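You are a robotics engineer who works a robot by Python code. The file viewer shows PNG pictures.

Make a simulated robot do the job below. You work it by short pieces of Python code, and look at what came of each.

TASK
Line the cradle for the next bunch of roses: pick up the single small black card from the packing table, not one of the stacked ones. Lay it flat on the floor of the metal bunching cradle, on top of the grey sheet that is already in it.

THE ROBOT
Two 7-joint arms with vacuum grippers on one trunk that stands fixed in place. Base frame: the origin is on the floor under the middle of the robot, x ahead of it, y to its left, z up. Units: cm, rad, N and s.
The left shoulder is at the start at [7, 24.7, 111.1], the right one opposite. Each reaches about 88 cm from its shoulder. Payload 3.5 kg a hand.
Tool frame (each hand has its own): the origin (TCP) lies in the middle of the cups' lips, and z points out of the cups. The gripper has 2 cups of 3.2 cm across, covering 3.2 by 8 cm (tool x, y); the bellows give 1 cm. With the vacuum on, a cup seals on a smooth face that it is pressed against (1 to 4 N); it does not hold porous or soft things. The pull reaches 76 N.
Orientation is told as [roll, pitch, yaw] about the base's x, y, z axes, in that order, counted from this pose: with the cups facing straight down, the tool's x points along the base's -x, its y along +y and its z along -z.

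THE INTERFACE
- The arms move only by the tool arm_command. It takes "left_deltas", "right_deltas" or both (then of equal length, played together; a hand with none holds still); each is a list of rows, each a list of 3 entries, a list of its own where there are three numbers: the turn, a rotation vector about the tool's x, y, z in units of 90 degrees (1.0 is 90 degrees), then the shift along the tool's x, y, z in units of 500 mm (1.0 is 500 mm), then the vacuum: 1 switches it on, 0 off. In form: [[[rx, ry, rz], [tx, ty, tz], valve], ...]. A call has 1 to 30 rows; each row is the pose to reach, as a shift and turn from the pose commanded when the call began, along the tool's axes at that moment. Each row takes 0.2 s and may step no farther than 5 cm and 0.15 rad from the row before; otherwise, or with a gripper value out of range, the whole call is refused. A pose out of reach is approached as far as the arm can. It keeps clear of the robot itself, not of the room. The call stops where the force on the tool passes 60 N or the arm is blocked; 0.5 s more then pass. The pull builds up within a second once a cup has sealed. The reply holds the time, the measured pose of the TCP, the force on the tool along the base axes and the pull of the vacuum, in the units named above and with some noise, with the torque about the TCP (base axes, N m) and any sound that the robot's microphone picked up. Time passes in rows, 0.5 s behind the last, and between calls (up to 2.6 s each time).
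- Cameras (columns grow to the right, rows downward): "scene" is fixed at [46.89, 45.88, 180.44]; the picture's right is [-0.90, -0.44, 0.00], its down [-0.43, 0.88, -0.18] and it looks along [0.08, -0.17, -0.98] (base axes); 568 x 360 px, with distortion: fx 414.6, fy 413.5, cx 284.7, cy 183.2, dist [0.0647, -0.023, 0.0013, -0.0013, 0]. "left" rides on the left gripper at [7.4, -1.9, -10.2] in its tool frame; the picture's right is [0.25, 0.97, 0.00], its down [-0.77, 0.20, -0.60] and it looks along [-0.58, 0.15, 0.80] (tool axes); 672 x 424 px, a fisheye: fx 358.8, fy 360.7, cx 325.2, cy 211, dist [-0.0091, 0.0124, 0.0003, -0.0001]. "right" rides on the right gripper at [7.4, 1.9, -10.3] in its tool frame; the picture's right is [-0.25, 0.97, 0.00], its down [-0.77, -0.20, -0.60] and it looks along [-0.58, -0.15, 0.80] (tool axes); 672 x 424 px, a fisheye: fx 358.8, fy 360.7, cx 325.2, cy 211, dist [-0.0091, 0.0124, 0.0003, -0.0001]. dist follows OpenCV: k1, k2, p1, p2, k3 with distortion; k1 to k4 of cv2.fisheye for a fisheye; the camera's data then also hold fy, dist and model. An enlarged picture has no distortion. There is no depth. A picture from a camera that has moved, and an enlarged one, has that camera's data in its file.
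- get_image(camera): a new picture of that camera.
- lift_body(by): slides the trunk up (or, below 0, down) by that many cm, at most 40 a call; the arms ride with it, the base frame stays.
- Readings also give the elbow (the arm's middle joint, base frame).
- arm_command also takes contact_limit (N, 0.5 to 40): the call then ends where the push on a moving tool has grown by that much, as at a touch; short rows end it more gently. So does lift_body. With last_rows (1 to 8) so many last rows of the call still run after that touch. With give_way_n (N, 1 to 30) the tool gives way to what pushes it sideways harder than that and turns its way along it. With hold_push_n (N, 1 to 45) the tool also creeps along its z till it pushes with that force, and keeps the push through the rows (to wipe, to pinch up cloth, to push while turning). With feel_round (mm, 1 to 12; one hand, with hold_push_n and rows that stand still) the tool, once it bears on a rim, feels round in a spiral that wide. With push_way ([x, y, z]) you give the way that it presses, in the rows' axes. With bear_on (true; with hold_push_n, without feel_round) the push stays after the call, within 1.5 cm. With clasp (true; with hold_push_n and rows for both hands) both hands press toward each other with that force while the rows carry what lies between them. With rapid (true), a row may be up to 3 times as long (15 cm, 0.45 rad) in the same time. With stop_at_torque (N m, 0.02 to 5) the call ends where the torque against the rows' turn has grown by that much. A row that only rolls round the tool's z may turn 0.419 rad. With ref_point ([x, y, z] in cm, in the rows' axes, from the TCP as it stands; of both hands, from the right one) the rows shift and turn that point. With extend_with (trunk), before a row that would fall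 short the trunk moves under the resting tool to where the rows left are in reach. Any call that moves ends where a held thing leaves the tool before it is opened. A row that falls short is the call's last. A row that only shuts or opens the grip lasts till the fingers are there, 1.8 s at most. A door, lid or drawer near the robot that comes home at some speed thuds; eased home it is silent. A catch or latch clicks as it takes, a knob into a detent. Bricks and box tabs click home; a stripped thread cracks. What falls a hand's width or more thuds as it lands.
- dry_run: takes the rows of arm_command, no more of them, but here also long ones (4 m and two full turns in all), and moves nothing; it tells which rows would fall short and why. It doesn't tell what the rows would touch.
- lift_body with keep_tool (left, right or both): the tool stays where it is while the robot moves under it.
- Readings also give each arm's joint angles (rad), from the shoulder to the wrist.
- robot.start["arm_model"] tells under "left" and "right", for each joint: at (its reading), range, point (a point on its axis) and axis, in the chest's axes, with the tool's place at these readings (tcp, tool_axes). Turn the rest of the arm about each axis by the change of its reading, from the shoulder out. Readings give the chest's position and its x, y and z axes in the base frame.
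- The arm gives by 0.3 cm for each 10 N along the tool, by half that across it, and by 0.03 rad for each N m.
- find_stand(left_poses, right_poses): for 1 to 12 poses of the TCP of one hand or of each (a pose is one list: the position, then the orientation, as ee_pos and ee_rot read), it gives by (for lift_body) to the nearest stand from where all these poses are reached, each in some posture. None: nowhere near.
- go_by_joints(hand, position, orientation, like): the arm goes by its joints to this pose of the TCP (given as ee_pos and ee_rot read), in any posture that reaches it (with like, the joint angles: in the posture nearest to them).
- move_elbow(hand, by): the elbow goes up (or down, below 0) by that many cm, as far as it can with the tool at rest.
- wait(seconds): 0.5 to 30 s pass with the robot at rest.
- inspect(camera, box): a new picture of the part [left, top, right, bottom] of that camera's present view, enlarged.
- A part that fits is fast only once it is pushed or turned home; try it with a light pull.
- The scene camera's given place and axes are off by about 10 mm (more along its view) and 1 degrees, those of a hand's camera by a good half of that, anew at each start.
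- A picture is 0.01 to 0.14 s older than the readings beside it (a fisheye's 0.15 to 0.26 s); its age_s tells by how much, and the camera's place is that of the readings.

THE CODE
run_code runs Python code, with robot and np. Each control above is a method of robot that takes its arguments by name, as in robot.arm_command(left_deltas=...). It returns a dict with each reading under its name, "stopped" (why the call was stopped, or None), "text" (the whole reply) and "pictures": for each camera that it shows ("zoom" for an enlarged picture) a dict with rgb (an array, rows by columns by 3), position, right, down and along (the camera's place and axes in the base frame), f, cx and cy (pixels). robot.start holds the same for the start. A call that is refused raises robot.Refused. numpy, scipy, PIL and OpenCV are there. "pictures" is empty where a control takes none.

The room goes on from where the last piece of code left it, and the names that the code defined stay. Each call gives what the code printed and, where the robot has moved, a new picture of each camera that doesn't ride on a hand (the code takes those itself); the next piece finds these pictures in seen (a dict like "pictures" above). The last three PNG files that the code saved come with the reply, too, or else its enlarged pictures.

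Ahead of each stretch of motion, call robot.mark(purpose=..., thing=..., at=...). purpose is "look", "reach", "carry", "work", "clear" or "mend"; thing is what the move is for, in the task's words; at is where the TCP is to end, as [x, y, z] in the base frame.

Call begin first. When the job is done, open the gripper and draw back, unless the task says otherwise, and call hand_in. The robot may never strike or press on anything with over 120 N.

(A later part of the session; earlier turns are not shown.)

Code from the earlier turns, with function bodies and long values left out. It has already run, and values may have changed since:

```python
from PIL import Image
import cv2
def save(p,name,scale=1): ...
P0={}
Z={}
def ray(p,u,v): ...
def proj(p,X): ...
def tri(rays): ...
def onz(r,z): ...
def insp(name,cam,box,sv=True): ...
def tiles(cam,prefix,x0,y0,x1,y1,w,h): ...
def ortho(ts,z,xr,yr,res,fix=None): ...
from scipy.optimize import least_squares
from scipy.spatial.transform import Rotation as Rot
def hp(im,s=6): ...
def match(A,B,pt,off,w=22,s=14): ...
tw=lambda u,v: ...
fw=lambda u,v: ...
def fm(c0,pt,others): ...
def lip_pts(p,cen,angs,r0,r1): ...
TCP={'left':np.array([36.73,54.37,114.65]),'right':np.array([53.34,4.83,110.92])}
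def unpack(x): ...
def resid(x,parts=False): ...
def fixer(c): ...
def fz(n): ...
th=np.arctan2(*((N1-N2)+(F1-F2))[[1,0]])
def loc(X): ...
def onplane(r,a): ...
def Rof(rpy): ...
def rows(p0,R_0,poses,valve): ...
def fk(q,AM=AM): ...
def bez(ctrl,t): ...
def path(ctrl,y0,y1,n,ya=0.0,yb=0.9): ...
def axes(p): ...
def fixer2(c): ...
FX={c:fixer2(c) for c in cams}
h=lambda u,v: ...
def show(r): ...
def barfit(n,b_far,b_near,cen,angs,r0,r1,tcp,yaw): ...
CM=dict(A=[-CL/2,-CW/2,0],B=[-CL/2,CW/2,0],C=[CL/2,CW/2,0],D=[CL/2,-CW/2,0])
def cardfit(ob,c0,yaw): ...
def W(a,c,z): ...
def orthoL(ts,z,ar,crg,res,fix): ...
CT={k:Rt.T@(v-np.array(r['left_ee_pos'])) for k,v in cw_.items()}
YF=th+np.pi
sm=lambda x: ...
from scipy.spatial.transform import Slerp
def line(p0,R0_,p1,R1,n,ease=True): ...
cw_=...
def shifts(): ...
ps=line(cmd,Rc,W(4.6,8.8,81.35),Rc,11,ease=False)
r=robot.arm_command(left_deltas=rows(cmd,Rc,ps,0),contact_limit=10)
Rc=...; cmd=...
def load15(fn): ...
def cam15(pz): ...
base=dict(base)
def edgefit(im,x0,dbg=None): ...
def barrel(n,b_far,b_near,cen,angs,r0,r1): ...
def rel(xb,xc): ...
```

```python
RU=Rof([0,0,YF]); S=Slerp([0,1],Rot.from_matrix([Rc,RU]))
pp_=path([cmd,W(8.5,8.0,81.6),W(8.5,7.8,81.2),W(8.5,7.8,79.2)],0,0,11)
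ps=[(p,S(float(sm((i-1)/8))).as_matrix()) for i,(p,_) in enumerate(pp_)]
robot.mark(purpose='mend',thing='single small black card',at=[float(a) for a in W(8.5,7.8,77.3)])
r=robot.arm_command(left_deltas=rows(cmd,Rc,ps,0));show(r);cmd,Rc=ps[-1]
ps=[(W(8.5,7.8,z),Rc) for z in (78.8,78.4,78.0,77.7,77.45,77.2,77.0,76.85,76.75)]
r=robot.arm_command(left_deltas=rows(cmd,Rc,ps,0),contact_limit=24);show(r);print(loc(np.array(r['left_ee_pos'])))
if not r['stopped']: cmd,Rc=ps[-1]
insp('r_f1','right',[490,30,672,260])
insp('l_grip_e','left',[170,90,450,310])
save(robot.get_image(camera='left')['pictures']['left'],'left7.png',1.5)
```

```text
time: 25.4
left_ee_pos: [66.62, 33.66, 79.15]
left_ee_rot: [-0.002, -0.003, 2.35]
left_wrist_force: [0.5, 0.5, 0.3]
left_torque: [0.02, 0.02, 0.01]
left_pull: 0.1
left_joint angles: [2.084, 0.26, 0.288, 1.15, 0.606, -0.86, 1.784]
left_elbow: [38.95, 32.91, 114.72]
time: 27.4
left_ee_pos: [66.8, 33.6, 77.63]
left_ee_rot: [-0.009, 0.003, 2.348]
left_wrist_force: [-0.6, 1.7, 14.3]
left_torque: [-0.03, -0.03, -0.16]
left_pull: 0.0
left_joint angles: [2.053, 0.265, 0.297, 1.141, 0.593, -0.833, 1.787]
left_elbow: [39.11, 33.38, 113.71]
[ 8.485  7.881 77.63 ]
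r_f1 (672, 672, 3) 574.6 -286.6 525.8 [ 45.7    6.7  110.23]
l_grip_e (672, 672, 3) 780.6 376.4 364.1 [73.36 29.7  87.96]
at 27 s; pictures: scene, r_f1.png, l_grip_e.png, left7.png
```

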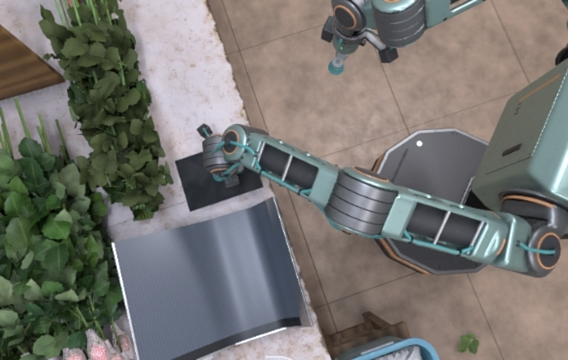

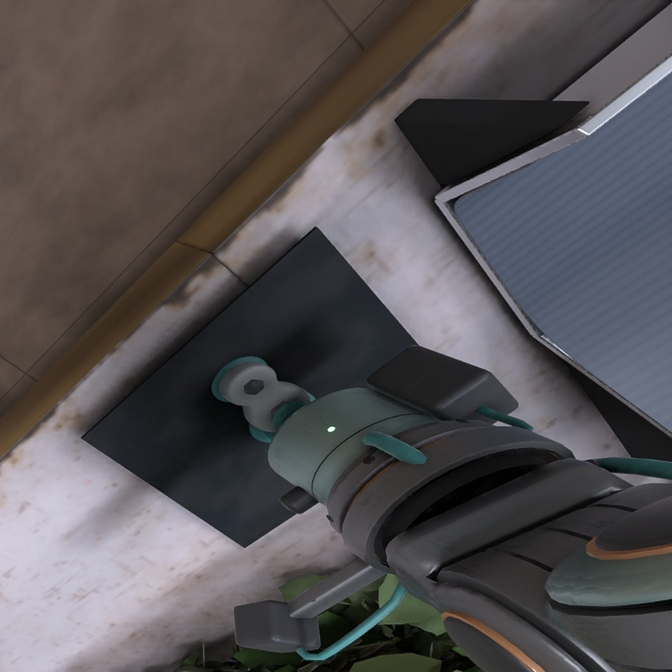

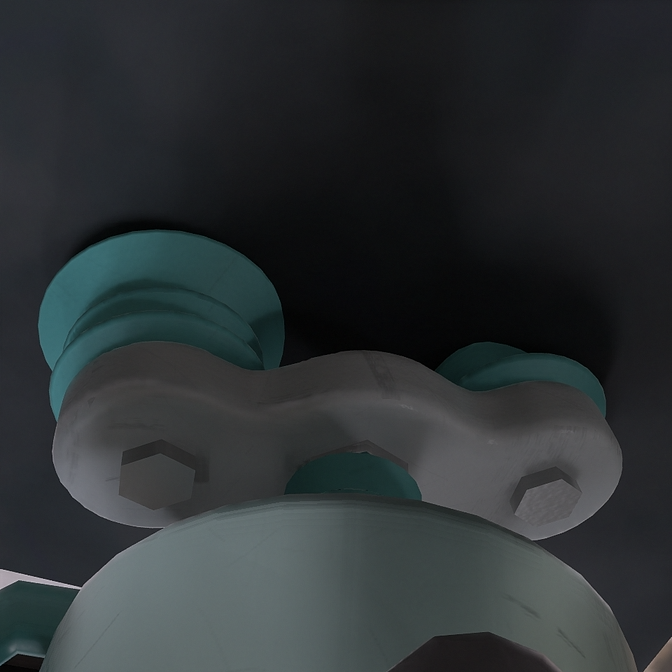

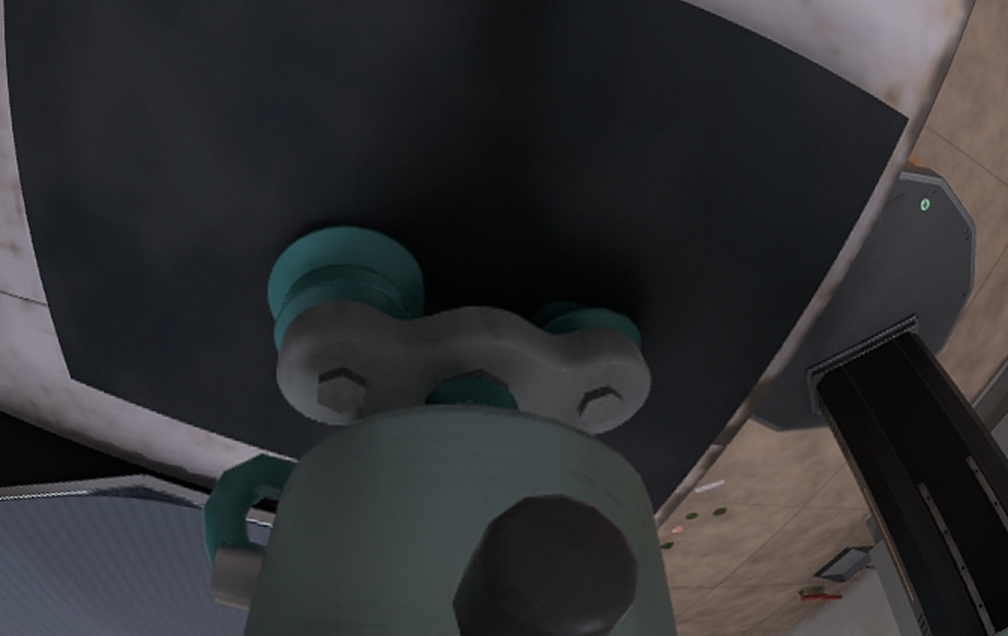

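```python
xc,ne,er=edgefit(load15('left7.png'),[-0.3,-2.8,1.05,0,0.06,-np.pi/2]);print(ne,er)
rel(barrel('l_grip_e',(157,482),(548,503),(160,322),np.arange(-185,-15,8),80,135),xc)
```

```text
105 0.10967142237008887
  bar [-0.005 -0.326  1.052] [-10.293  -0.123  -0.436] card centre [-0.31  -2.452 -0.286] angle 14.65 roll 0.11 
  top at n=-0.8,0.8,2.4,4 [0.145 0.564 0.982 1.4  ]
at 27 s; pictures: none, as the robot has not moved
```

```python
ps=[(W(8.5,7.8,z),Rc) for z in np.linspace(76.55,75.3,8)]
r=robot.arm_command(left_deltas=rows(cmd,Rc,ps,0),contact_limit=28);show(r);print(loc(np.array(r['left_ee_pos'])))
if not r['stopped']: cmd,Rc=ps[-1]
insp('r_f1','right',[490,30,672,260])
insp('l_grip_f','left',[170,90,450,310])
save(robot.get_image(camera='left')['pictures']['left'],'left8.png',1.5)
```

```text
time: 29.3
left_ee_pos: [66.85, 33.59, 77.38]
left_ee_rot: [-0.015, 0.012, 2.348]
left_wrist_force: [2.0, 5.8, 41.7]
left_torque: [-0.15, 0.07, -0.16]
left_pull: 0.1
left_joint angles: [2.04, 0.269, 0.3, 1.131, 0.588, -0.826, 1.785]
left_elbow: [39.44, 33.26, 113.13]
[ 8.527  7.909 77.38 ]
r_f1 (672, 672, 3) 574.6 -286.6 525.8 [ 45.46   6.66 110.36]
l_grip_f (672, 672, 3) 780.6 376.4 364.1 [73.28 29.86 87.81]
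at 29 s; pictures: scene, r_f1.png, l_grip_f.png, left8.png
```

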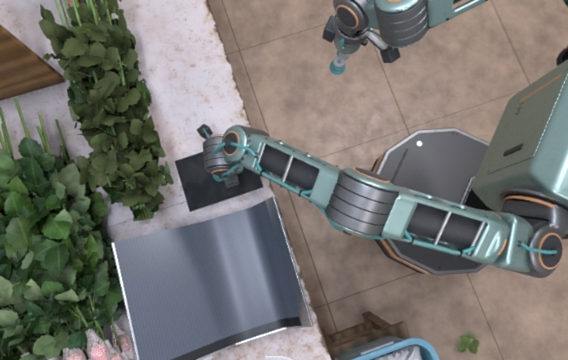

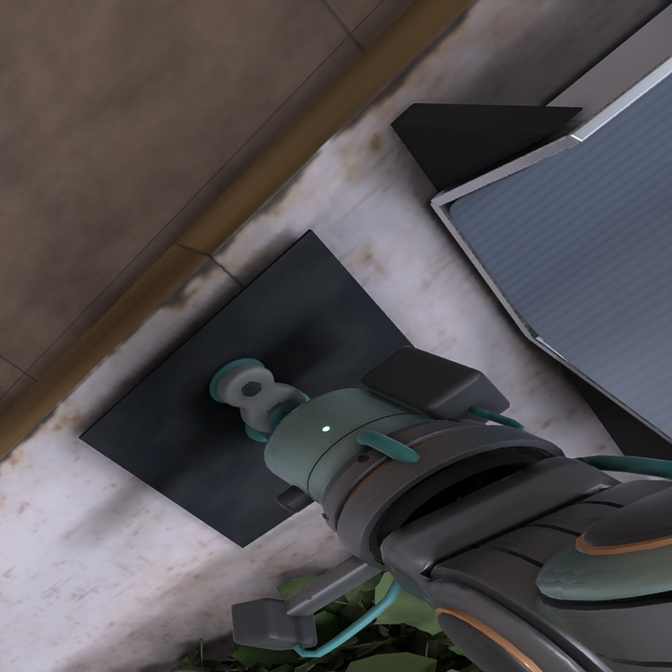

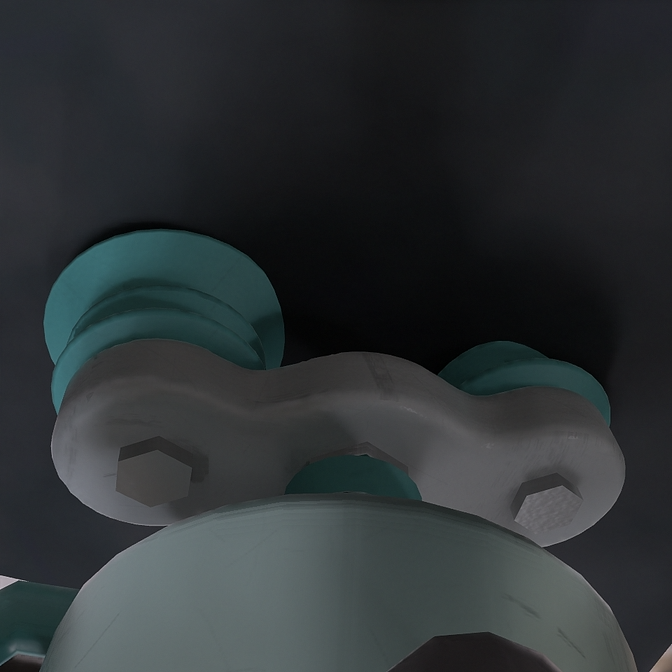

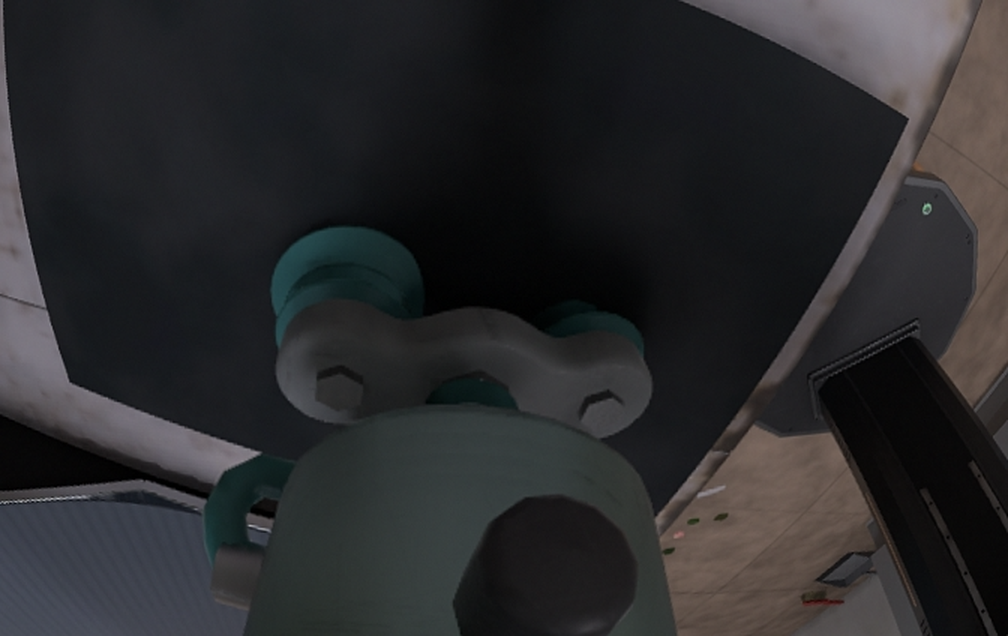

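```python
ps=line(cmd,Rc,W(8.5,7.8,79.0),Rc,5)
robot.mark(purpose='mend',thing='single small black card',at=[float(a) for a in ps[-1][0]])
r=robot.arm_command(left_deltas=rows(cmd,Rc,ps,0));show(r);cmd,Rc=ps[-1]
xc,ne,er=edgefit(load15('left8.png'),[-0.3,-2.8,1.05,0,0.06,-np.pi/2]);print(ne,er)
rel(barrel('l_grip_f',(154,477),(549,511),(163,320),np.arange(-185,-15,8),80,135),xc)
insp('l_grip_g','left',[170,90,450,310])
```

```text
time: 30.7
left_ee_pos: [66.78, 33.54, 78.97]
left_ee_rot: [0.0, -0.002, 2.35]
left_wrist_force: [-0.1, 0.3, -0.1]
left_torque: [0.02, -0.03, -0.05]
left_pull: 0.0
left_joint angles: [2.082, 0.26, 0.295, 1.148, 0.614, -0.859, 1.782]
left_elbow: [38.71, 33.16, 114.74]
108 0.11373832002199302
  bar [ 0.049 -0.269  1.106] [-8.437 -1.934 -0.903] card centre [-0.331 -2.474 -0.199] angle 12.53 roll 1.49 
  top at n=-0.8,0.8,2.4,4 [0.165 0.52  0.876 1.231]
l_grip_g (672, 672, 3) 780.6 376.4 364.1 [73.34 29.67 89.23]
at 31 s; pictures: scene, l_grip_g.png
```

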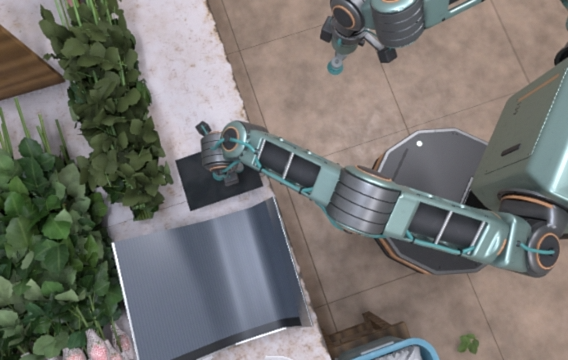

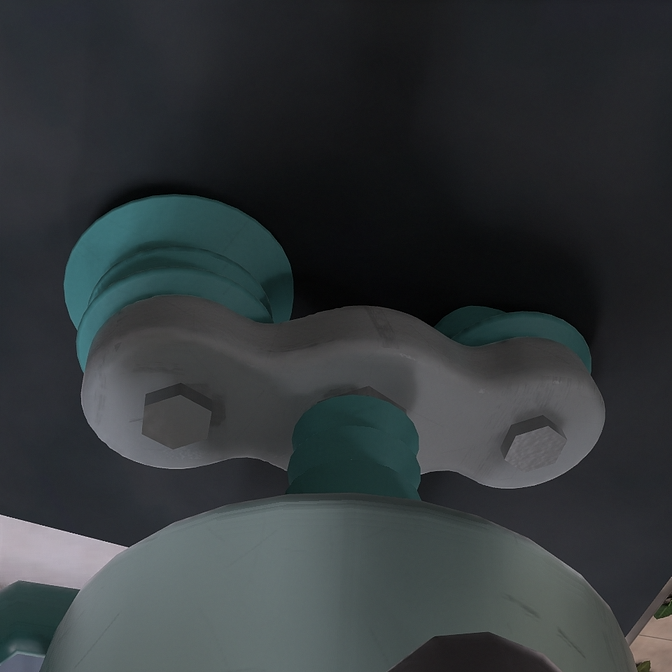

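```python
cmd=np.array([66.78,33.55,79.0]); Rc=Rof([0,0,2.351])
LP=W(11.3,7.5,79.1); LY=np.radians(25); LR=Rof([-np.radians(2),0,LY])
nd=Rof([0,0,LY])[:,1]; xd=Rof([0,0,LY])[:,0]
PIN=LP-10.75*nd+2.5*xd; PIN[2]=78.28; print(PIN,loc(PIN))
cmdR=np.array([53.3,4.85,99.85]); RcR=Rof([0,0,0])
def rpose(sig,psi,roll=0,pin=PIN):
    R=Rof([0,-np.radians(sig),np.radians(psi)])@Rot.from_euler('z',np.radians(roll)).as_matrix()
    dn=np.array([0,0,-1.]); dn=dn-(dn@R[:,2])*R[:,2]; dn/=np.linalg.norm(dn)
    return pin-2.4*R[:,1]-1.55*dn,R
for sig in (40,45,50,55):
  for psi in (33,42):
    p,R=rpose(sig,psi)
    w=p-19*R[:,2]
    d=robot.dry_run(left_deltas=rows(cmd,Rc,[(LP,LR)]*3,0),right_deltas=rows(cmdR,RcR,[(cmdR,RcR),(p+[0,0,3],R),(p+1.0*R[:,2]+[0,0,-1],R)],0))['text']
    print(sig,psi,p,round(np.linalg.norm(w-[7,-24.7,100.1]),1),d)
```

```text
[70.796 20.539 78.28 ] [20.553  1.485 78.28 ]
40 33 [73.099 19.173 79.276] 67.4 right hand would fall short: row 2, 3 (row 2: joint 2 at its end (1 is at the shoulder); short by 2.3 cm and 0.07 rad; no clear posture reaches the last pose from here; it does with the tool turned by [0.279, -0.436, 0.0] rad about the base axes; with extend_with the robot looks for a place from which the rows are in reach)
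40 42 [73.284 19.55  79.276] 67.9 right hand would fall short: row 2, 3 (row 2: joint 2 at its end (1 is at the shoulder); short by 1.3 cm and 0.035 rad; no clear posture reaches the last pose from here; with extend_with the robot looks for a place from which the rows are in reach)
45 33 [73.022 19.123 79.376] 66.2 every row is in reach
45 42 [73.217 19.489 79.376] 66.7 every row is in reach
50 33 [72.939 19.069 79.467] 65.1 every row is in reach
50 42 [73.142 19.422 79.467] 65.7 every row is in reach
55 33 [72.849 19.01  79.55 ] 64.2 every row is in reach
55 42 [73.063 19.35  79.55 ] 64.8 every row is in reach
at 31 s; pictures: scene
```

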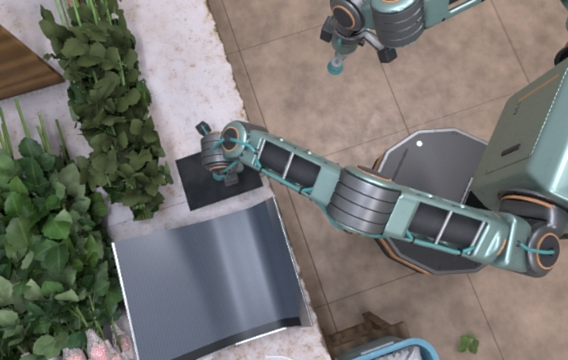

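```python
RP,RR=rpose(47,38,roll=0)
for dy in(-25,25):
    print(dy,robot.dry_run(left_deltas=rows(cmd,Rc,[(LP,LR),(LP,LR),(LP,Rof([0,0,LY+np.radians(dy)]))],0),right_deltas=rows(cmdR,RcR,[(cmdR,RcR),(RP+[0,0,3],RR),(RP+1.3*RR[:,2]+[0,0,-1.5],RR)],0))['text'])
l0=loc(cmd); l1=loc(LP); n=22; ps=[]; pr=[]; S=Slerp([0,1],Rot.from_matrix([RcR,RR])); RH=RP+[0,0,2.5]
for i in range(1,n+1):
    u=i/n; w=sm((u-0.04)/0.9); w=0.6*w+0.4*np.clip((u-0.04)/0.9,0,1); bump=sm(u/0.2)*sm((1-u)/0.25)
    ps.append((W(l0[0]+(l1[0]-l0[0])*sm(u/0.5),l0[1]+(l1[1]-l0[1])*u-1.6*sm(u/0.2)*sm((0.9-u)/0.4),l0[2]+0.1*u+3.2*bump),Rof([-np.radians(2)*w,0,2.351+(LY-2.351)*w])))
    v=float(sm(u)); pr.append((bez([cmdR,0.25*cmdR+0.75*RH+[0,-2,6],RH],v),S(v).as_matrix()))
    K=np.array([loc(ps[-1][0]+ps[-1][1]@v_) for v_ in CT.values()]); print(i,K.min(0),K.max(0),loc(pr[-1][0]))
a_,b_=rows(cmd,Rc,ps,0),rows(cmdR,RcR,pr,0)
d=robot.dry_run(left_deltas=a_,right_deltas=b_)['text'];print(d)
if d.startswith('every row'):
    robot.mark(purpose='mend',thing='single small black card',at=[float(a) for a in LP])
    r=robot.arm_command(left_deltas=a_,right_deltas=b_);print(r['text']);cmd,Rc=ps[-1];cmdR,RcR=pr[-1];print(cmd,cmdR)
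    insp('s_g1','scene',[160,60,320,210])
    for c in('left','right'): save(robot.get_image(camera=c)['pictures'][c],c+'9.png',1.5)
```

```text
-25 every row is in reach
25 every row is in reach
1 [ 2.198  0.948 76.113] [15.813 19.248 81.506] [ 19.353 -21.781  99.76 ]
2 [ 2.064  0.111 77.089] [16.548 19.046 82.467] [ 19.497 -21.207  99.501]
3 [ 1.944 -0.853 78.159] [17.519 18.847 83.515] [ 19.72  -20.307  99.086]
4 [ 1.843 -1.685 78.872] [18.655 18.832 84.202] [ 20.005 -19.132  98.528]
5 [ 1.772 -2.22  78.97 ] [19.882 19.082 84.27 ] [ 20.335 -17.736  97.838]
6 [ 1.74  -2.692 78.996] [21.122 19.278 84.262] [ 20.692 -16.173  97.028]
7 [ 1.755 -3.1   79.023] [22.296 19.34  84.254] [ 21.06  -14.494  96.11 ]
8 [ 1.825 -3.411 79.053] [23.328 19.233 84.244] [ 21.423 -12.749  95.097]
9 [ 1.948 -3.597 79.083] [24.149 18.934 84.234] [ 21.768 -10.983  94.004]
10 [ 2.116 -3.64  79.113] [24.698 18.431 84.224] [22.083 -9.237 92.845]
11 [ 2.314 -3.53  79.145] [24.928 17.727 84.213] [22.361 -7.547 91.64 ]
12 [ 2.586 -3.212 79.176] [24.88  16.899 84.203] [22.595 -5.943 90.406]
13 [ 2.986 -2.659 79.206] [24.626 16.015 84.193] [22.782 -4.449 89.166]
14 [ 3.493 -1.923 79.236] [24.189 15.09  84.183] [22.924 -3.084 87.941]
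15 [ 4.077 -1.062 79.265] [23.603 14.143 84.174] [23.021 -1.862 86.758]
16 [ 4.616 -0.242 79.292] [23.005 13.3   84.165] [23.08  -0.793 85.641]
17 [ 3.96  -1.089 79.242] [23.558 14.146 84.084] [23.107  0.119 84.618]
18 [ 3.436 -1.794 78.755] [23.952 14.824 83.568] [23.111  0.872 83.718]
19 [ 3.036 -2.386 77.977] [24.214 15.314 82.766] [23.1    1.463 82.969]
20 [ 2.748 -2.896 77.138] [24.375 15.602 81.908] [23.083  1.891 82.4  ]
21 [ 2.609 -3.175 76.466] [24.441 15.714 81.226] [23.069  2.154 82.04 ]
22 [ 2.609 -3.19  76.192] [24.441 15.699 80.951] [23.064  2.244 81.914]
every row is in reach
time: 35.5
left_ee_pos: [68.6, 31.45, 79.06]
left_ee_rot: [-0.036, 0.0, 0.434]
left_wrist_force: [0.0, -0.4, -0.3]
left_torque: [-0.01, -0.02, -0.02]
left_pull: 0.0
left_joint angles: [2.086, 0.11, -0.061, 1.131, -0.058, -0.937, 0.354]
left_elbow: [39.33, 28.73, 114.69]
right_ee_pos: [73.11, 19.28, 81.76]
right_ee_rot: [-0.001, -0.816, 0.665]
right_wrist_force: [0.4, 0.3, 0.1]
right_torque: [-0.01, -0.04, -0.02]
right_pull: 0.0
right_joint angles: [1.845, -0.377, 0.716, 0.787, 0.337, -0.208, -0.581]
right_elbow: [38.72, -9.46, 106.61]
left joints allow a turn about the tool's z of: [4.363, -3.84]
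right joints allow a turn about the tool's z of: [5.411, -0.349]
trunk travel left (down, up): [-49.7, 34.3]
chest position: [0.0, 0.04, 100.06]
chest axes: [[1.0, 0.0, -0.0001], [0.0, 1.0, -0.0002], [0.0001, 0.0002, 1.0]]
[68.519 31.338 79.1  ] [73.107 19.299 81.914]
s_g1 (357, 568, 3) 989.2 389.5 293.3 [ 46.89  45.88 180.44]
at 36 s; pictures: scene, s_g1.png, left9.png, right9.png
```

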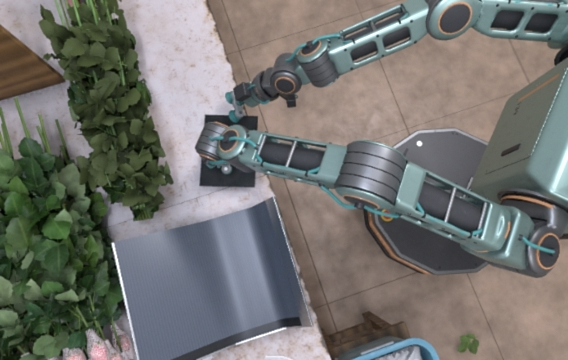

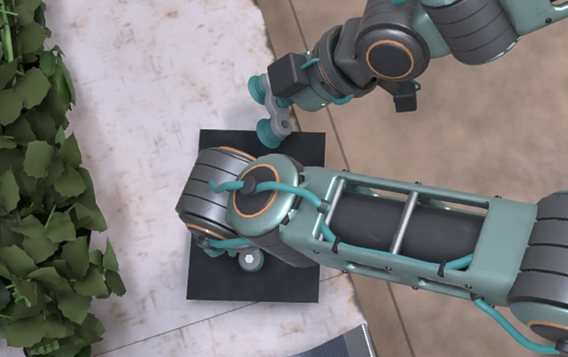

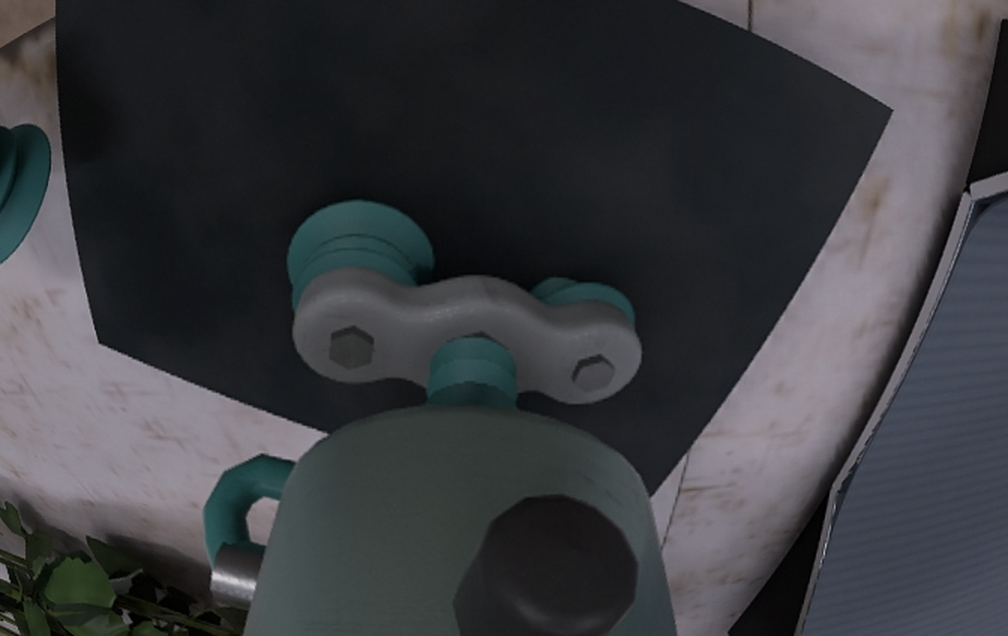

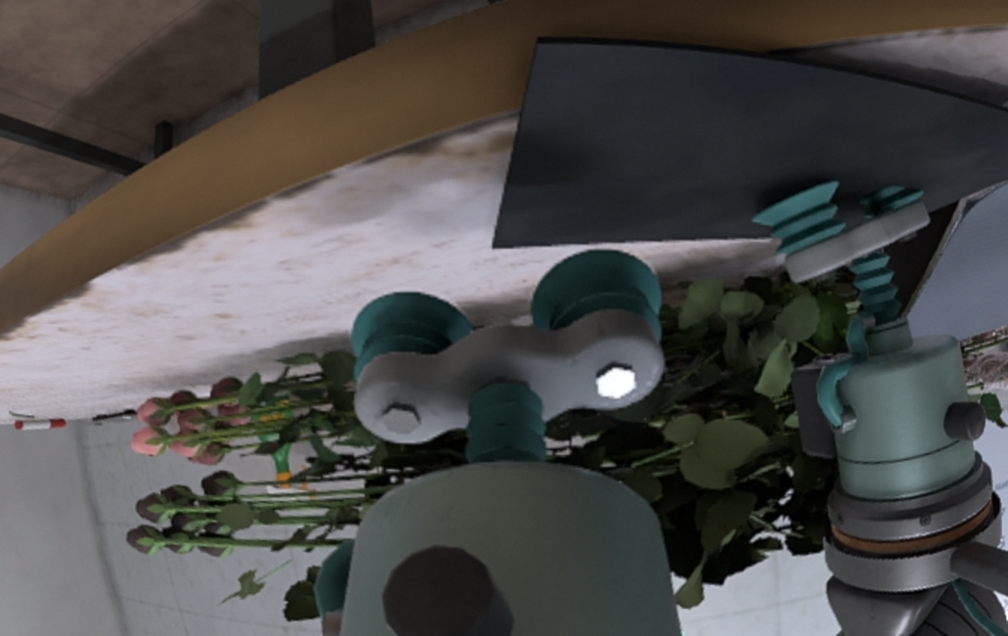

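```python
pl=FX['left'](robot.get_image(camera='left')['pictures']['left']); pr_=FX['right'](robot.get_image(camera='right')['pictures']['right'])
cx_,cw_=cardfit([(fz('s_g1'),'B',(186.5,299.5)),(fz('s_g1'),'C',(199.5,128.5)),(fz('s_g1'),'D',(325,132)),(fz('s_g1'),'A',(318,303)),(pr_,'D',h(537,41)),(pr_,'C',h(493,248)),(pl,'A',h(893,110)),(pl,'C',h(98,342))],W(13,6,78.8),LY-np.pi/2)
Rk=Rot.from_euler('xyz',cx_[3:]).as_matrix(); print('pin in card',Rk.T@(PIN-cx_[:3]),{k:loc(v) for k,v in cw_.items()})
zt=RR[:,2]
pr=[(RP+[0,0,dz],RR) for dz in(2.1,1.6,1.1,0.6,0.25,0.05)]+[(RP+zt*t+[0,0,-0.5*t],RR) for t in(0.2,0.4,0.6,0.8,1.0)]+[(RP+zt+[0,0,-0.5-t],RR) for t in(0.2,0.4,0.6,0.75)]
b_=rows(cmdR,RcR,pr,0)
d=robot.dry_run(right_deltas=b_)['text'];print(d)
if d.startswith('every row') and 7<(Rk.T@(PIN-cx_[:3]))[0]<8.5:
    robot.mark(purpose='mend',thing='single small black card',at=[float(a) for a in RP])
    r=robot.arm_command(right_deltas=b_,contact_limit=28);print(r['text'])
    if not r['stopped']: cmdR,RcR=pr[-1]
    insp('s_g1','scene',[160,60,320,210])
    for c in('left','right'): save(robot.get_image(camera=c)['pictures'][c],c+'10.png',1.5)
```

```text
card [69.418 28.819 79.135] [ -0.222   5.512 -65.35 ] [-0.3  0.1  0.6  0.8  0.4  0.8 -0.3  0.1  0.   0.1 -1.9  1.2  0.2 -0.3
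  1.3  0.1]
pin in card [ 8.145 -2.2   -0.082] {'A': array([ 2.559,  3.317, 80.07 ]), 'B': array([ 7.214, 15.925, 80.018]), 'C': array([24.878,  9.396, 78.201]), 'D': array([20.224, -3.212, 78.252])}
every row is in reach
time: 38.7
left_ee_pos: [68.33, 31.43, 79.21]
left_ee_rot: [-0.038, -0.005, 0.437]
left_wrist_force: [1.2, 0.0, -1.2]
left_torque: [-0.05, 0.0, 0.09]
left_pull: 0.1
left_joint angles: [2.086, 0.112, -0.061, 1.134, -0.058, -0.934, 0.356]
left_elbow: [39.33, 28.73, 114.69]
right_ee_pos: [73.49, 19.77, 78.6]
right_ee_rot: [-0.004, -0.819, 0.667]
right_wrist_force: [-4.0, -1.2, 20.8]
right_torque: [-0.19, 0.26, -0.02]
right_pull: 0.1
right_joint angles: [1.747, -0.414, 0.667, 0.684, 0.311, -0.213, -0.597]
right_elbow: [39.07, -8.57, 103.41]
right joints allow a turn about the tool's z of: [5.411, -2.269]
trunk travel left (down, up): [-49.7, 34.3]
chest position: [-0.09, 0.02, 100.16]
chest axes: [[1.0, 0.0, 0.0024], [0.0, 1.0, 0.0005], [-0.0024, -0.0005, 1.0]]
s_g1 (357, 568, 3) 989.2 389.5 293.3 [ 46.89  45.88 180.44]
at 39 s; pictures: scene, s_g1.png, left10.png, right10.png
```

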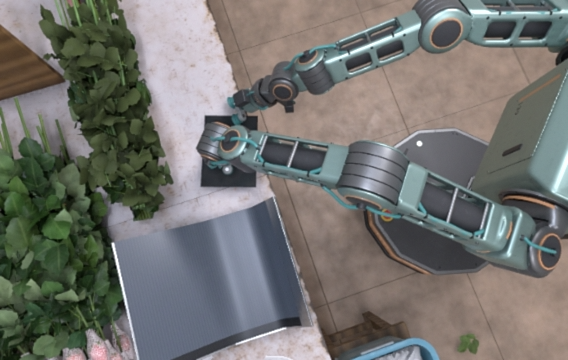

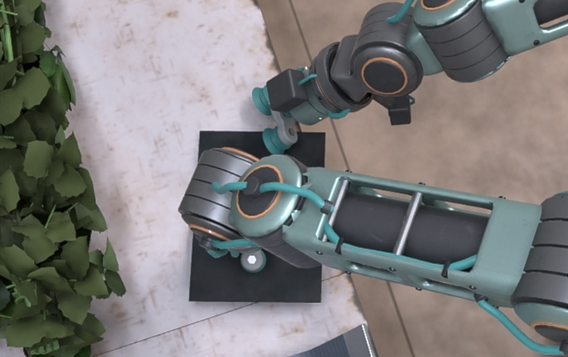

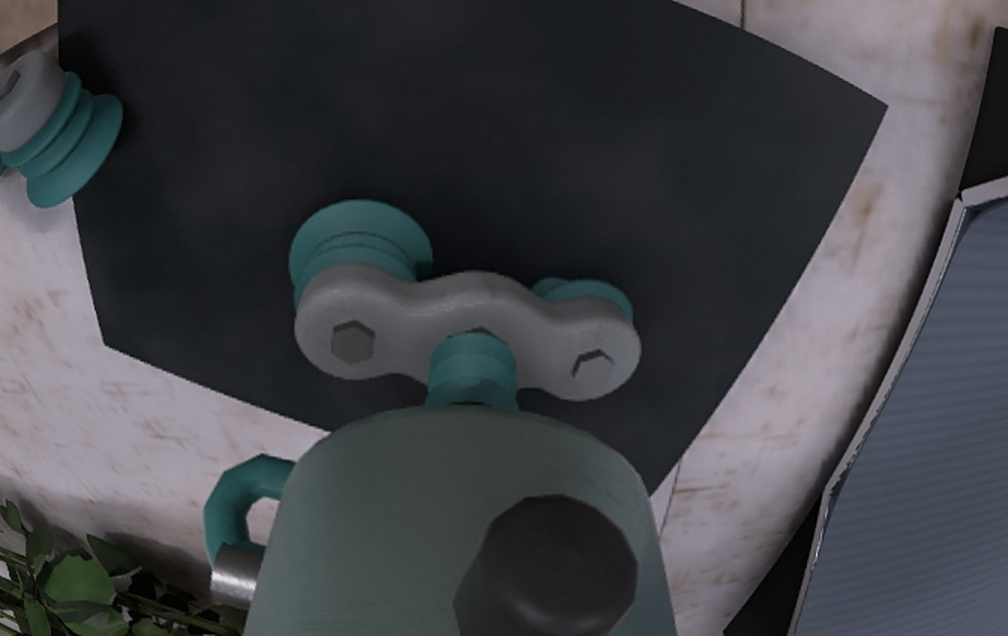

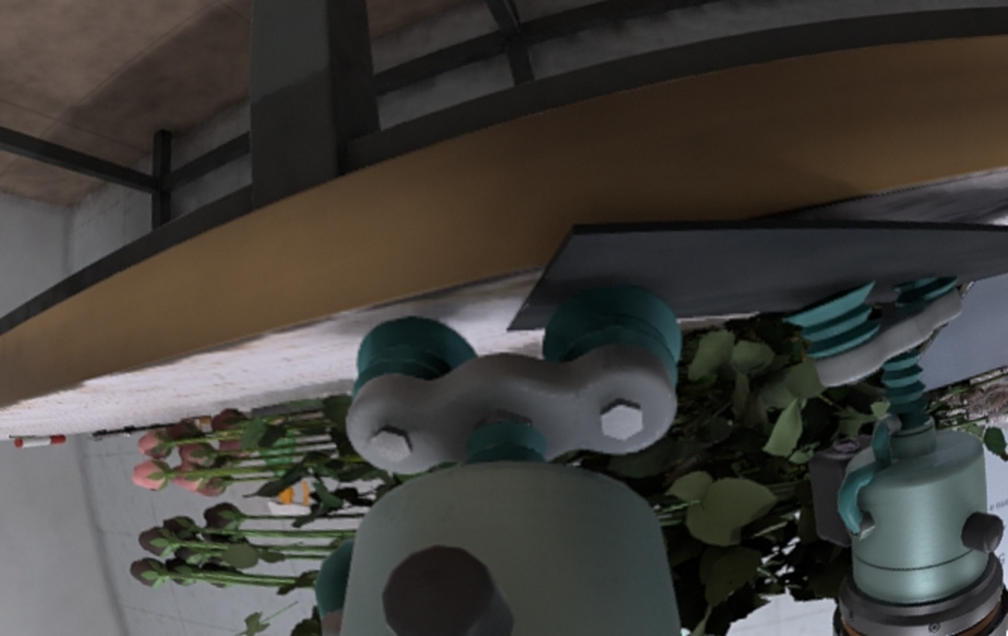

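```python
PD=LP+1.0*nd-PIN; PD[2]=0; PD/=np.linalg.norm(PD); print(PD)
ps=[(cmd+[0,0,-0.4*min(1,(i+1)/3)]+PD*1.0*(i+1)/9,Rc) for i in range(9)]
robot.mark(purpose='mend',thing='single small black card',at=[float(a) for a in cmd+8*PD])
r=robot.arm_command(left_deltas=rows(cmd,Rc,ps,0),contact_limit=16);print(r['text'])
if not r['stopped']: cmd,Rc=ps[-1]
insp('s_g1','scene',[160,60,320,210])
for c in('left','right'): save(robot.get_image(camera=c)['pictures'][c],c+'11.png',1.5)
for fn in('left9.png','left10.png','left11.png'):
    xc,ne,er=edgefit(load15(fn),[-0.3,-2.75,0.05,0,0.11,-np.pi/2]);print(ne,round(er,2),xc[:3],np.degrees(xc[3:]))
```

```text
[-0.225  0.974  0.   ]
time: 41.8
left_ee_pos: [68.26, 31.93, 78.79]
left_ee_rot: [-0.033, -0.005, 0.437]
left_wrist_force: [2.9, -11.0, -2.2]
left_torque: [0.13, 0.05, 0.16]
left_pull: 0.0
left_joint angles: [2.082, 0.117, -0.07, 1.136, -0.059, -0.929, 0.347]
left_elbow: [39.35, 28.99, 114.49]
right_ee_pos: [73.42, 19.83, 78.52]
right_ee_rot: [0.002, -0.817, 0.657]
right_wrist_force: [-5.0, 0.6, 19.6]
right_torque: [-0.15, 0.3, -0.18]
right_pull: 0.0
right_joint angles: [1.745, -0.417, 0.668, 0.681, 0.316, -0.215, -0.592]
right_elbow: [38.84, -8.4, 103.26]
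left joints allow a turn about the tool's z of: [4.363, -3.84]
trunk travel left (down, up): [-49.7, 34.3]
chest position: [-0.24, -0.17, 99.96]
chest axes: [[1.0, -0.0003, 0.0022], [0.0003, 1.0, 0.0018], [-0.0022, -0.0018, 1.0]]
s_g1 (357, 568, 3) 989.2 389.5 293.3 [ 46.89  45.88 180.44]
113 0.13 [-0.371 -2.724  0.039] [ -0.182   7.928 -90.144]
101 0.14 [-0.281 -2.725 -0.088] [ -0.273   8.122 -89.403]
100 0.12 [-0.276 -2.786 -0.015] [ -0.288   6.393 -89.074]
at 42 s; pictures: scene, s_g1.png, left11.png, right11.png
```

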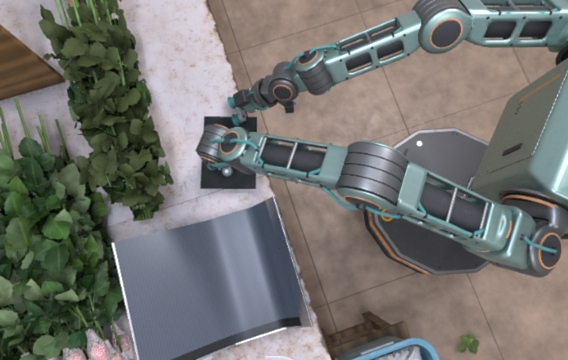

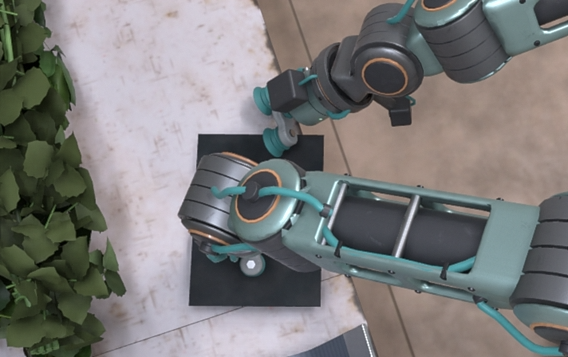

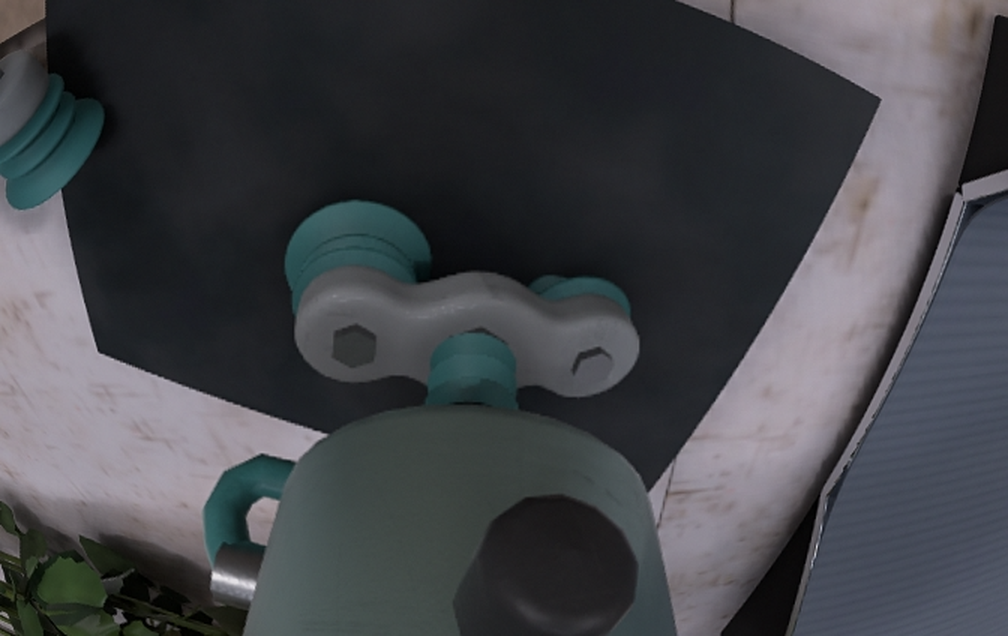

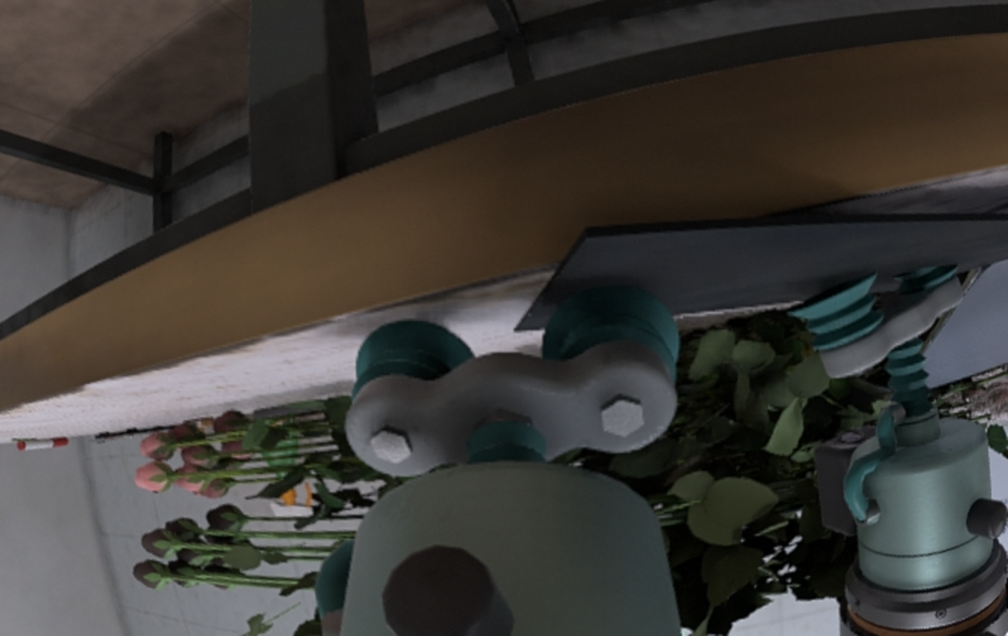

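```python
def yawed(R,deg): return Rot.from_euler('z',np.radians(deg)).as_matrix()@R
def pivot(p,R,deg,c):
    Q=Rot.from_euler('z',np.radians(deg)).as_matrix(); return (c+Q@(p-c),Q@R)
cen=cmd+0.6*nd
ps=[pivot(cmd,Rc,d,cen) for d in(-3,-7,-11,-15,-19,-22,-22,-19,-15,-11,-7,-3,0)]
r=robot.arm_command(left_deltas=rows(cmd,Rc,ps,0));print(r['text'])
if not r['stopped']: cmd,Rc=ps[-1]
insp('s_g1','scene',[160,60,320,210])
for c in('left','right'): save(robot.get_image(camera=c)['pictures'][c],c+'12.png',1.5)
xc,ne,er=edgefit(load15('left12.png'),[-0.3,-2.9,0.05,0,0.11,-np.pi/2]);print(ne,round(er,2),xc[:3],np.degrees(xc[3:]))
```

```text
time: 44.8
left_ee_pos: [68.09, 32.05, 78.92]
left_ee_rot: [-0.034, -0.003, 0.416]
left_wrist_force: [-1.8, -5.4, 0.3]
left_torque: [0.07, -0.08, -0.42]
left_pull: 0.1
left_joint angles: [2.086, 0.12, -0.073, 1.143, -0.063, -0.927, 0.326]
left_elbow: [39.28, 29.04, 114.74]
right_ee_pos: [73.43, 19.87, 78.51]
right_ee_rot: [0.001, -0.817, 0.658]
right_wrist_force: [-3.3, 1.0, 18.5]
right_torque: [-0.11, 0.27, -0.16]
right_pull: 0.0
right_joint angles: [1.745, -0.415, 0.667, 0.679, 0.314, -0.213, -0.592]
right_elbow: [38.84, -8.4, 103.26]
left joints allow a turn about the tool's z of: [4.363, -3.84]
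trunk travel left (down, up): [-49.7, 34.3]
chest position: [-0.34, -0.06, 100.13]
chest axes: [[1.0, 0.0001, 0.0027], [-0.0001, 1.0, 0.0009], [-0.0027, -0.0009, 1.0]]
s_g1 (357, 568, 3) 989.2 389.5 293.3 [ 46.89  45.88 180.44]
101 0.14 [-0.246 -2.892 -0.031] [ -0.207   6.618 -85.692]
at 45 s; pictures: scene, s_g1.png, left12.png, right12.png
```

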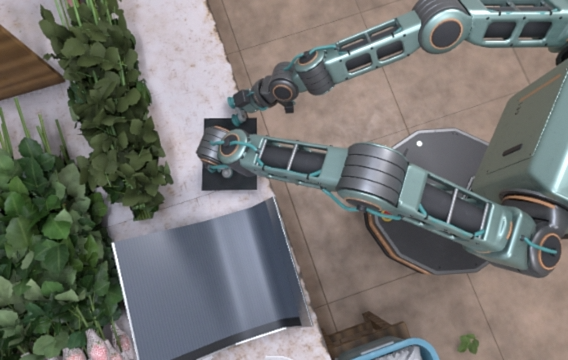

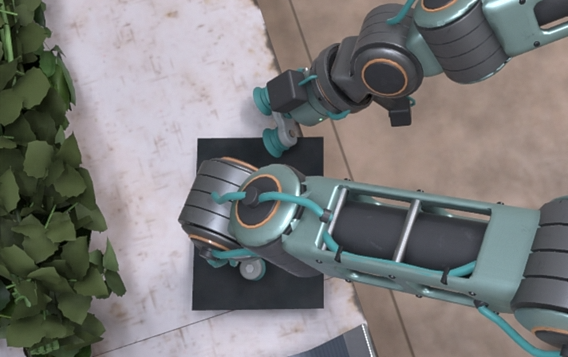

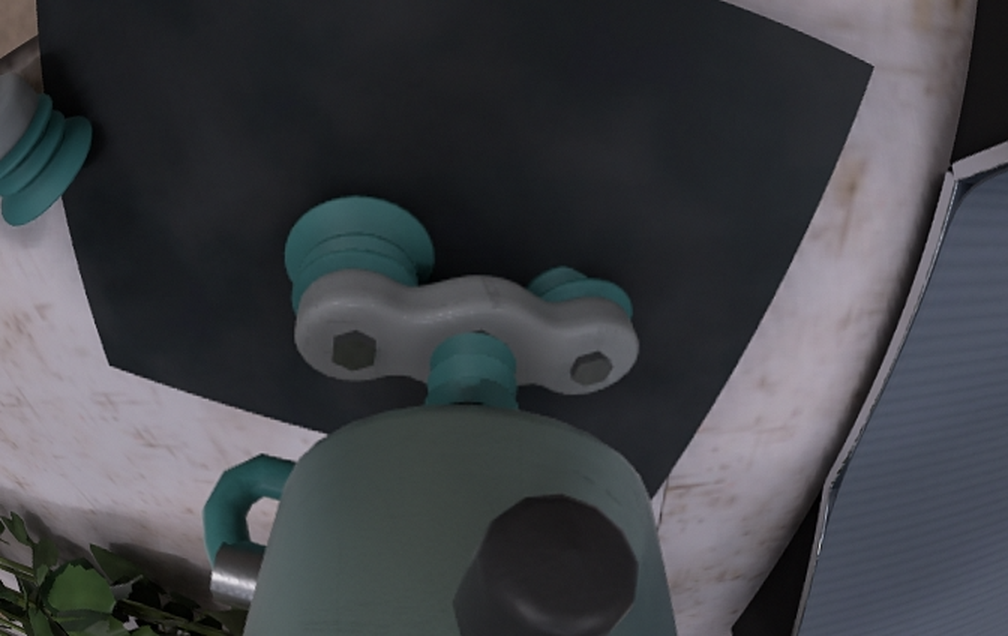

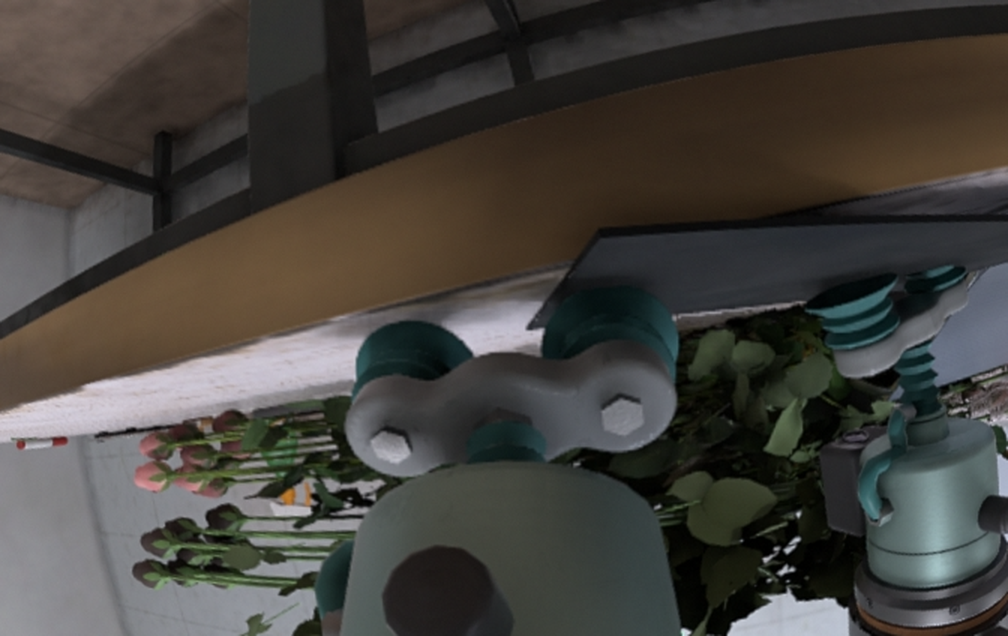

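```python
print(cmd,cmdR)
PIN2=PIN+np.array([0.1,0.1,0.05])
def press_path(RP,RR,R0_,deep):
    sh=R0_@np.array([-0.1,-0.46,1.68])
    return [(RP+[0,0,dz],RR) for dz in(0.3,0.05)]+[(RP+sh*t+[0,0,-0.5*t],RR) for t in np.linspace(1/6,1,6)]+[(RP+sh+[0,0,-0.5-(deep-0.5)*t],RR) for t in np.linspace(1/8,1,8)]
for sig,psi in((50,40),(52,42),(54,42),(54,48),(57,45)):
    p,R=rpose(sig,psi,-30,PIN2); R0_=rpose(sig,psi,0,PIN2)[1]
    pp=[(RP+[0,0,0.6],RR),(p+[0,0,0.6],R)]+press_path(p,R,R0_,2.7)
    print(sig,psi,p,R[:,1],round(np.linalg.norm(pp[-1][0]-19*R[:,2]-[7,-24.7,100.1]),1),robot.dry_run(right_deltas=rows(cmdR,RcR,pp,0),left_deltas=rows(cmd,Rc,[(cmd-2.0*nd,Rc)]*len(pp),0))['text'])
```

```text
[68.294 32.313 78.7  ] [73.683 19.749 77.482]
50 40 [73.586 20.183 80.437] [-0.803  0.457 -0.383] 68.2 every row is in reach
52 42 [73.545 20.227 80.497] [-0.808  0.438 -0.394] 67.9 every row is in reach
54 42 [73.488 20.176 80.555] [-0.798  0.447 -0.405] 67.6 every row is in reach
54 48 [73.522 20.449 80.555] [-0.84   0.361 -0.405] 68.1 every row is in reach
57 45 [73.425 20.228 80.636] [-0.805  0.42  -0.419] 67.3 every row is in reach
at 45 s; pictures: scene
```

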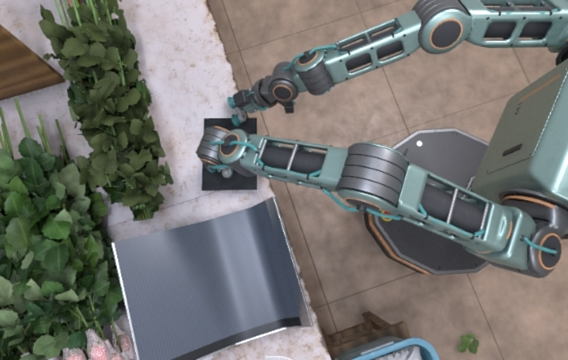

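```python
RP2,RR2=rpose(54,42,-30,PIN2); R02=rpose(54,42,0,PIN2)[1]
pr=[(RP+0.6*RR[:,2]+[0,0,-0.4],RR),(RP+0.1*RR[:,2]+[0,0,0.2],RR)]+line(RP+[0,0,0.7],RR,RP2+[0,0,0.7],RR2,8)
pp=press_path(RP2,RR2,R02,2.4)
L1=cmd-1.8*nd+[0,0,0.25]
ps=[(cmd-0.15*nd,Rc),(cmd-0.25*nd+[0,0,0.2],Rc)]+line(cmd-0.25*nd+[0,0,0.25],Rc,L1,Rc,8)
ps+=[(L1+np.array([0.5,0.05,-0.35])*max(0,(i-4)/11),Rc) for i in range(len(pp))]
pr+=pp
a_,b_=rows(cmd,Rc,ps,0),rows(cmdR,RcR,pr,0)
d=robot.dry_run(left_deltas=a_,right_deltas=b_)['text'];print(d)
if d.startswith('every row'):
    robot.mark(purpose='mend',thing='single small black card',at=[float(a) for a in RP2])
    r=robot.arm_command(left_deltas=a_,right_deltas=b_);print(r['text'])
    if not r['stopped']: cmd,Rc=ps[-1];cmdR,RcR=pr[-1]
    print(cmd,cmdR)
    insp('s_g1','scene',[160,60,320,210])
    for c in('left','right'): save(robot.get_image(camera=c)['pictures'][c],c+'13.png',1.5)
    xc,ne,er=edgefit(load15('left13.png'),xc);print(ne,round(er,2),xc[:3],np.degrees(xc[3:]))
```

```text
every row is in reach
time: 50.4
left_ee_pos: [69.21, 30.89, 78.92]
left_ee_rot: [-0.036, -0.001, 0.436]
left_wrist_force: [-3.1, 0.0, -2.4]
left_torque: [-0.01, -0.04, 0.03]
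left_pull: 0.0
left_joint angles: [2.046, 0.106, -0.045, 1.066, -0.047, -0.967, 0.36]
left_elbow: [40.15, 28.59, 113.43]
right_ee_pos: [74.8, 20.64, 79.35]
right_ee_rot: [-0.577, -0.787, 1.49]
right_wrist_force: [2.4, 1.1, 38.3]
right_torque: [-0.11, 1.28, 0.01]
right_pull: 0.0
right_joint angles: [1.702, -0.398, 0.618, 0.635, 0.136, -0.18, -1.124]
right_elbow: [39.18, -9.23, 101.53]
left joints allow a turn about the tool's z of: [4.538, -3.84]
right joints allow a turn about the tool's z of: [6.109, -1.92]
trunk travel left (down, up): [-49.7, 34.3]
chest position: [-0.39, -0.04, 100.19]
chest axes: [[1.0, 0.0, 0.0045], [0.0, 1.0, 0.001], [-0.0045, -0.001, 1.0]]
[69.555 30.731 78.6  ] [74.85  20.783 77.248]
s_g1 (357, 568, 3) 989.2 389.5 293.3 [ 46.89  45.88 180.44]
98 0.1 [-0.174 -2.862 -0.032] [  0.099   6.428 -86.218]
at 50 s; pictures: scene, s_g1.png, left13.png, right13.png
```

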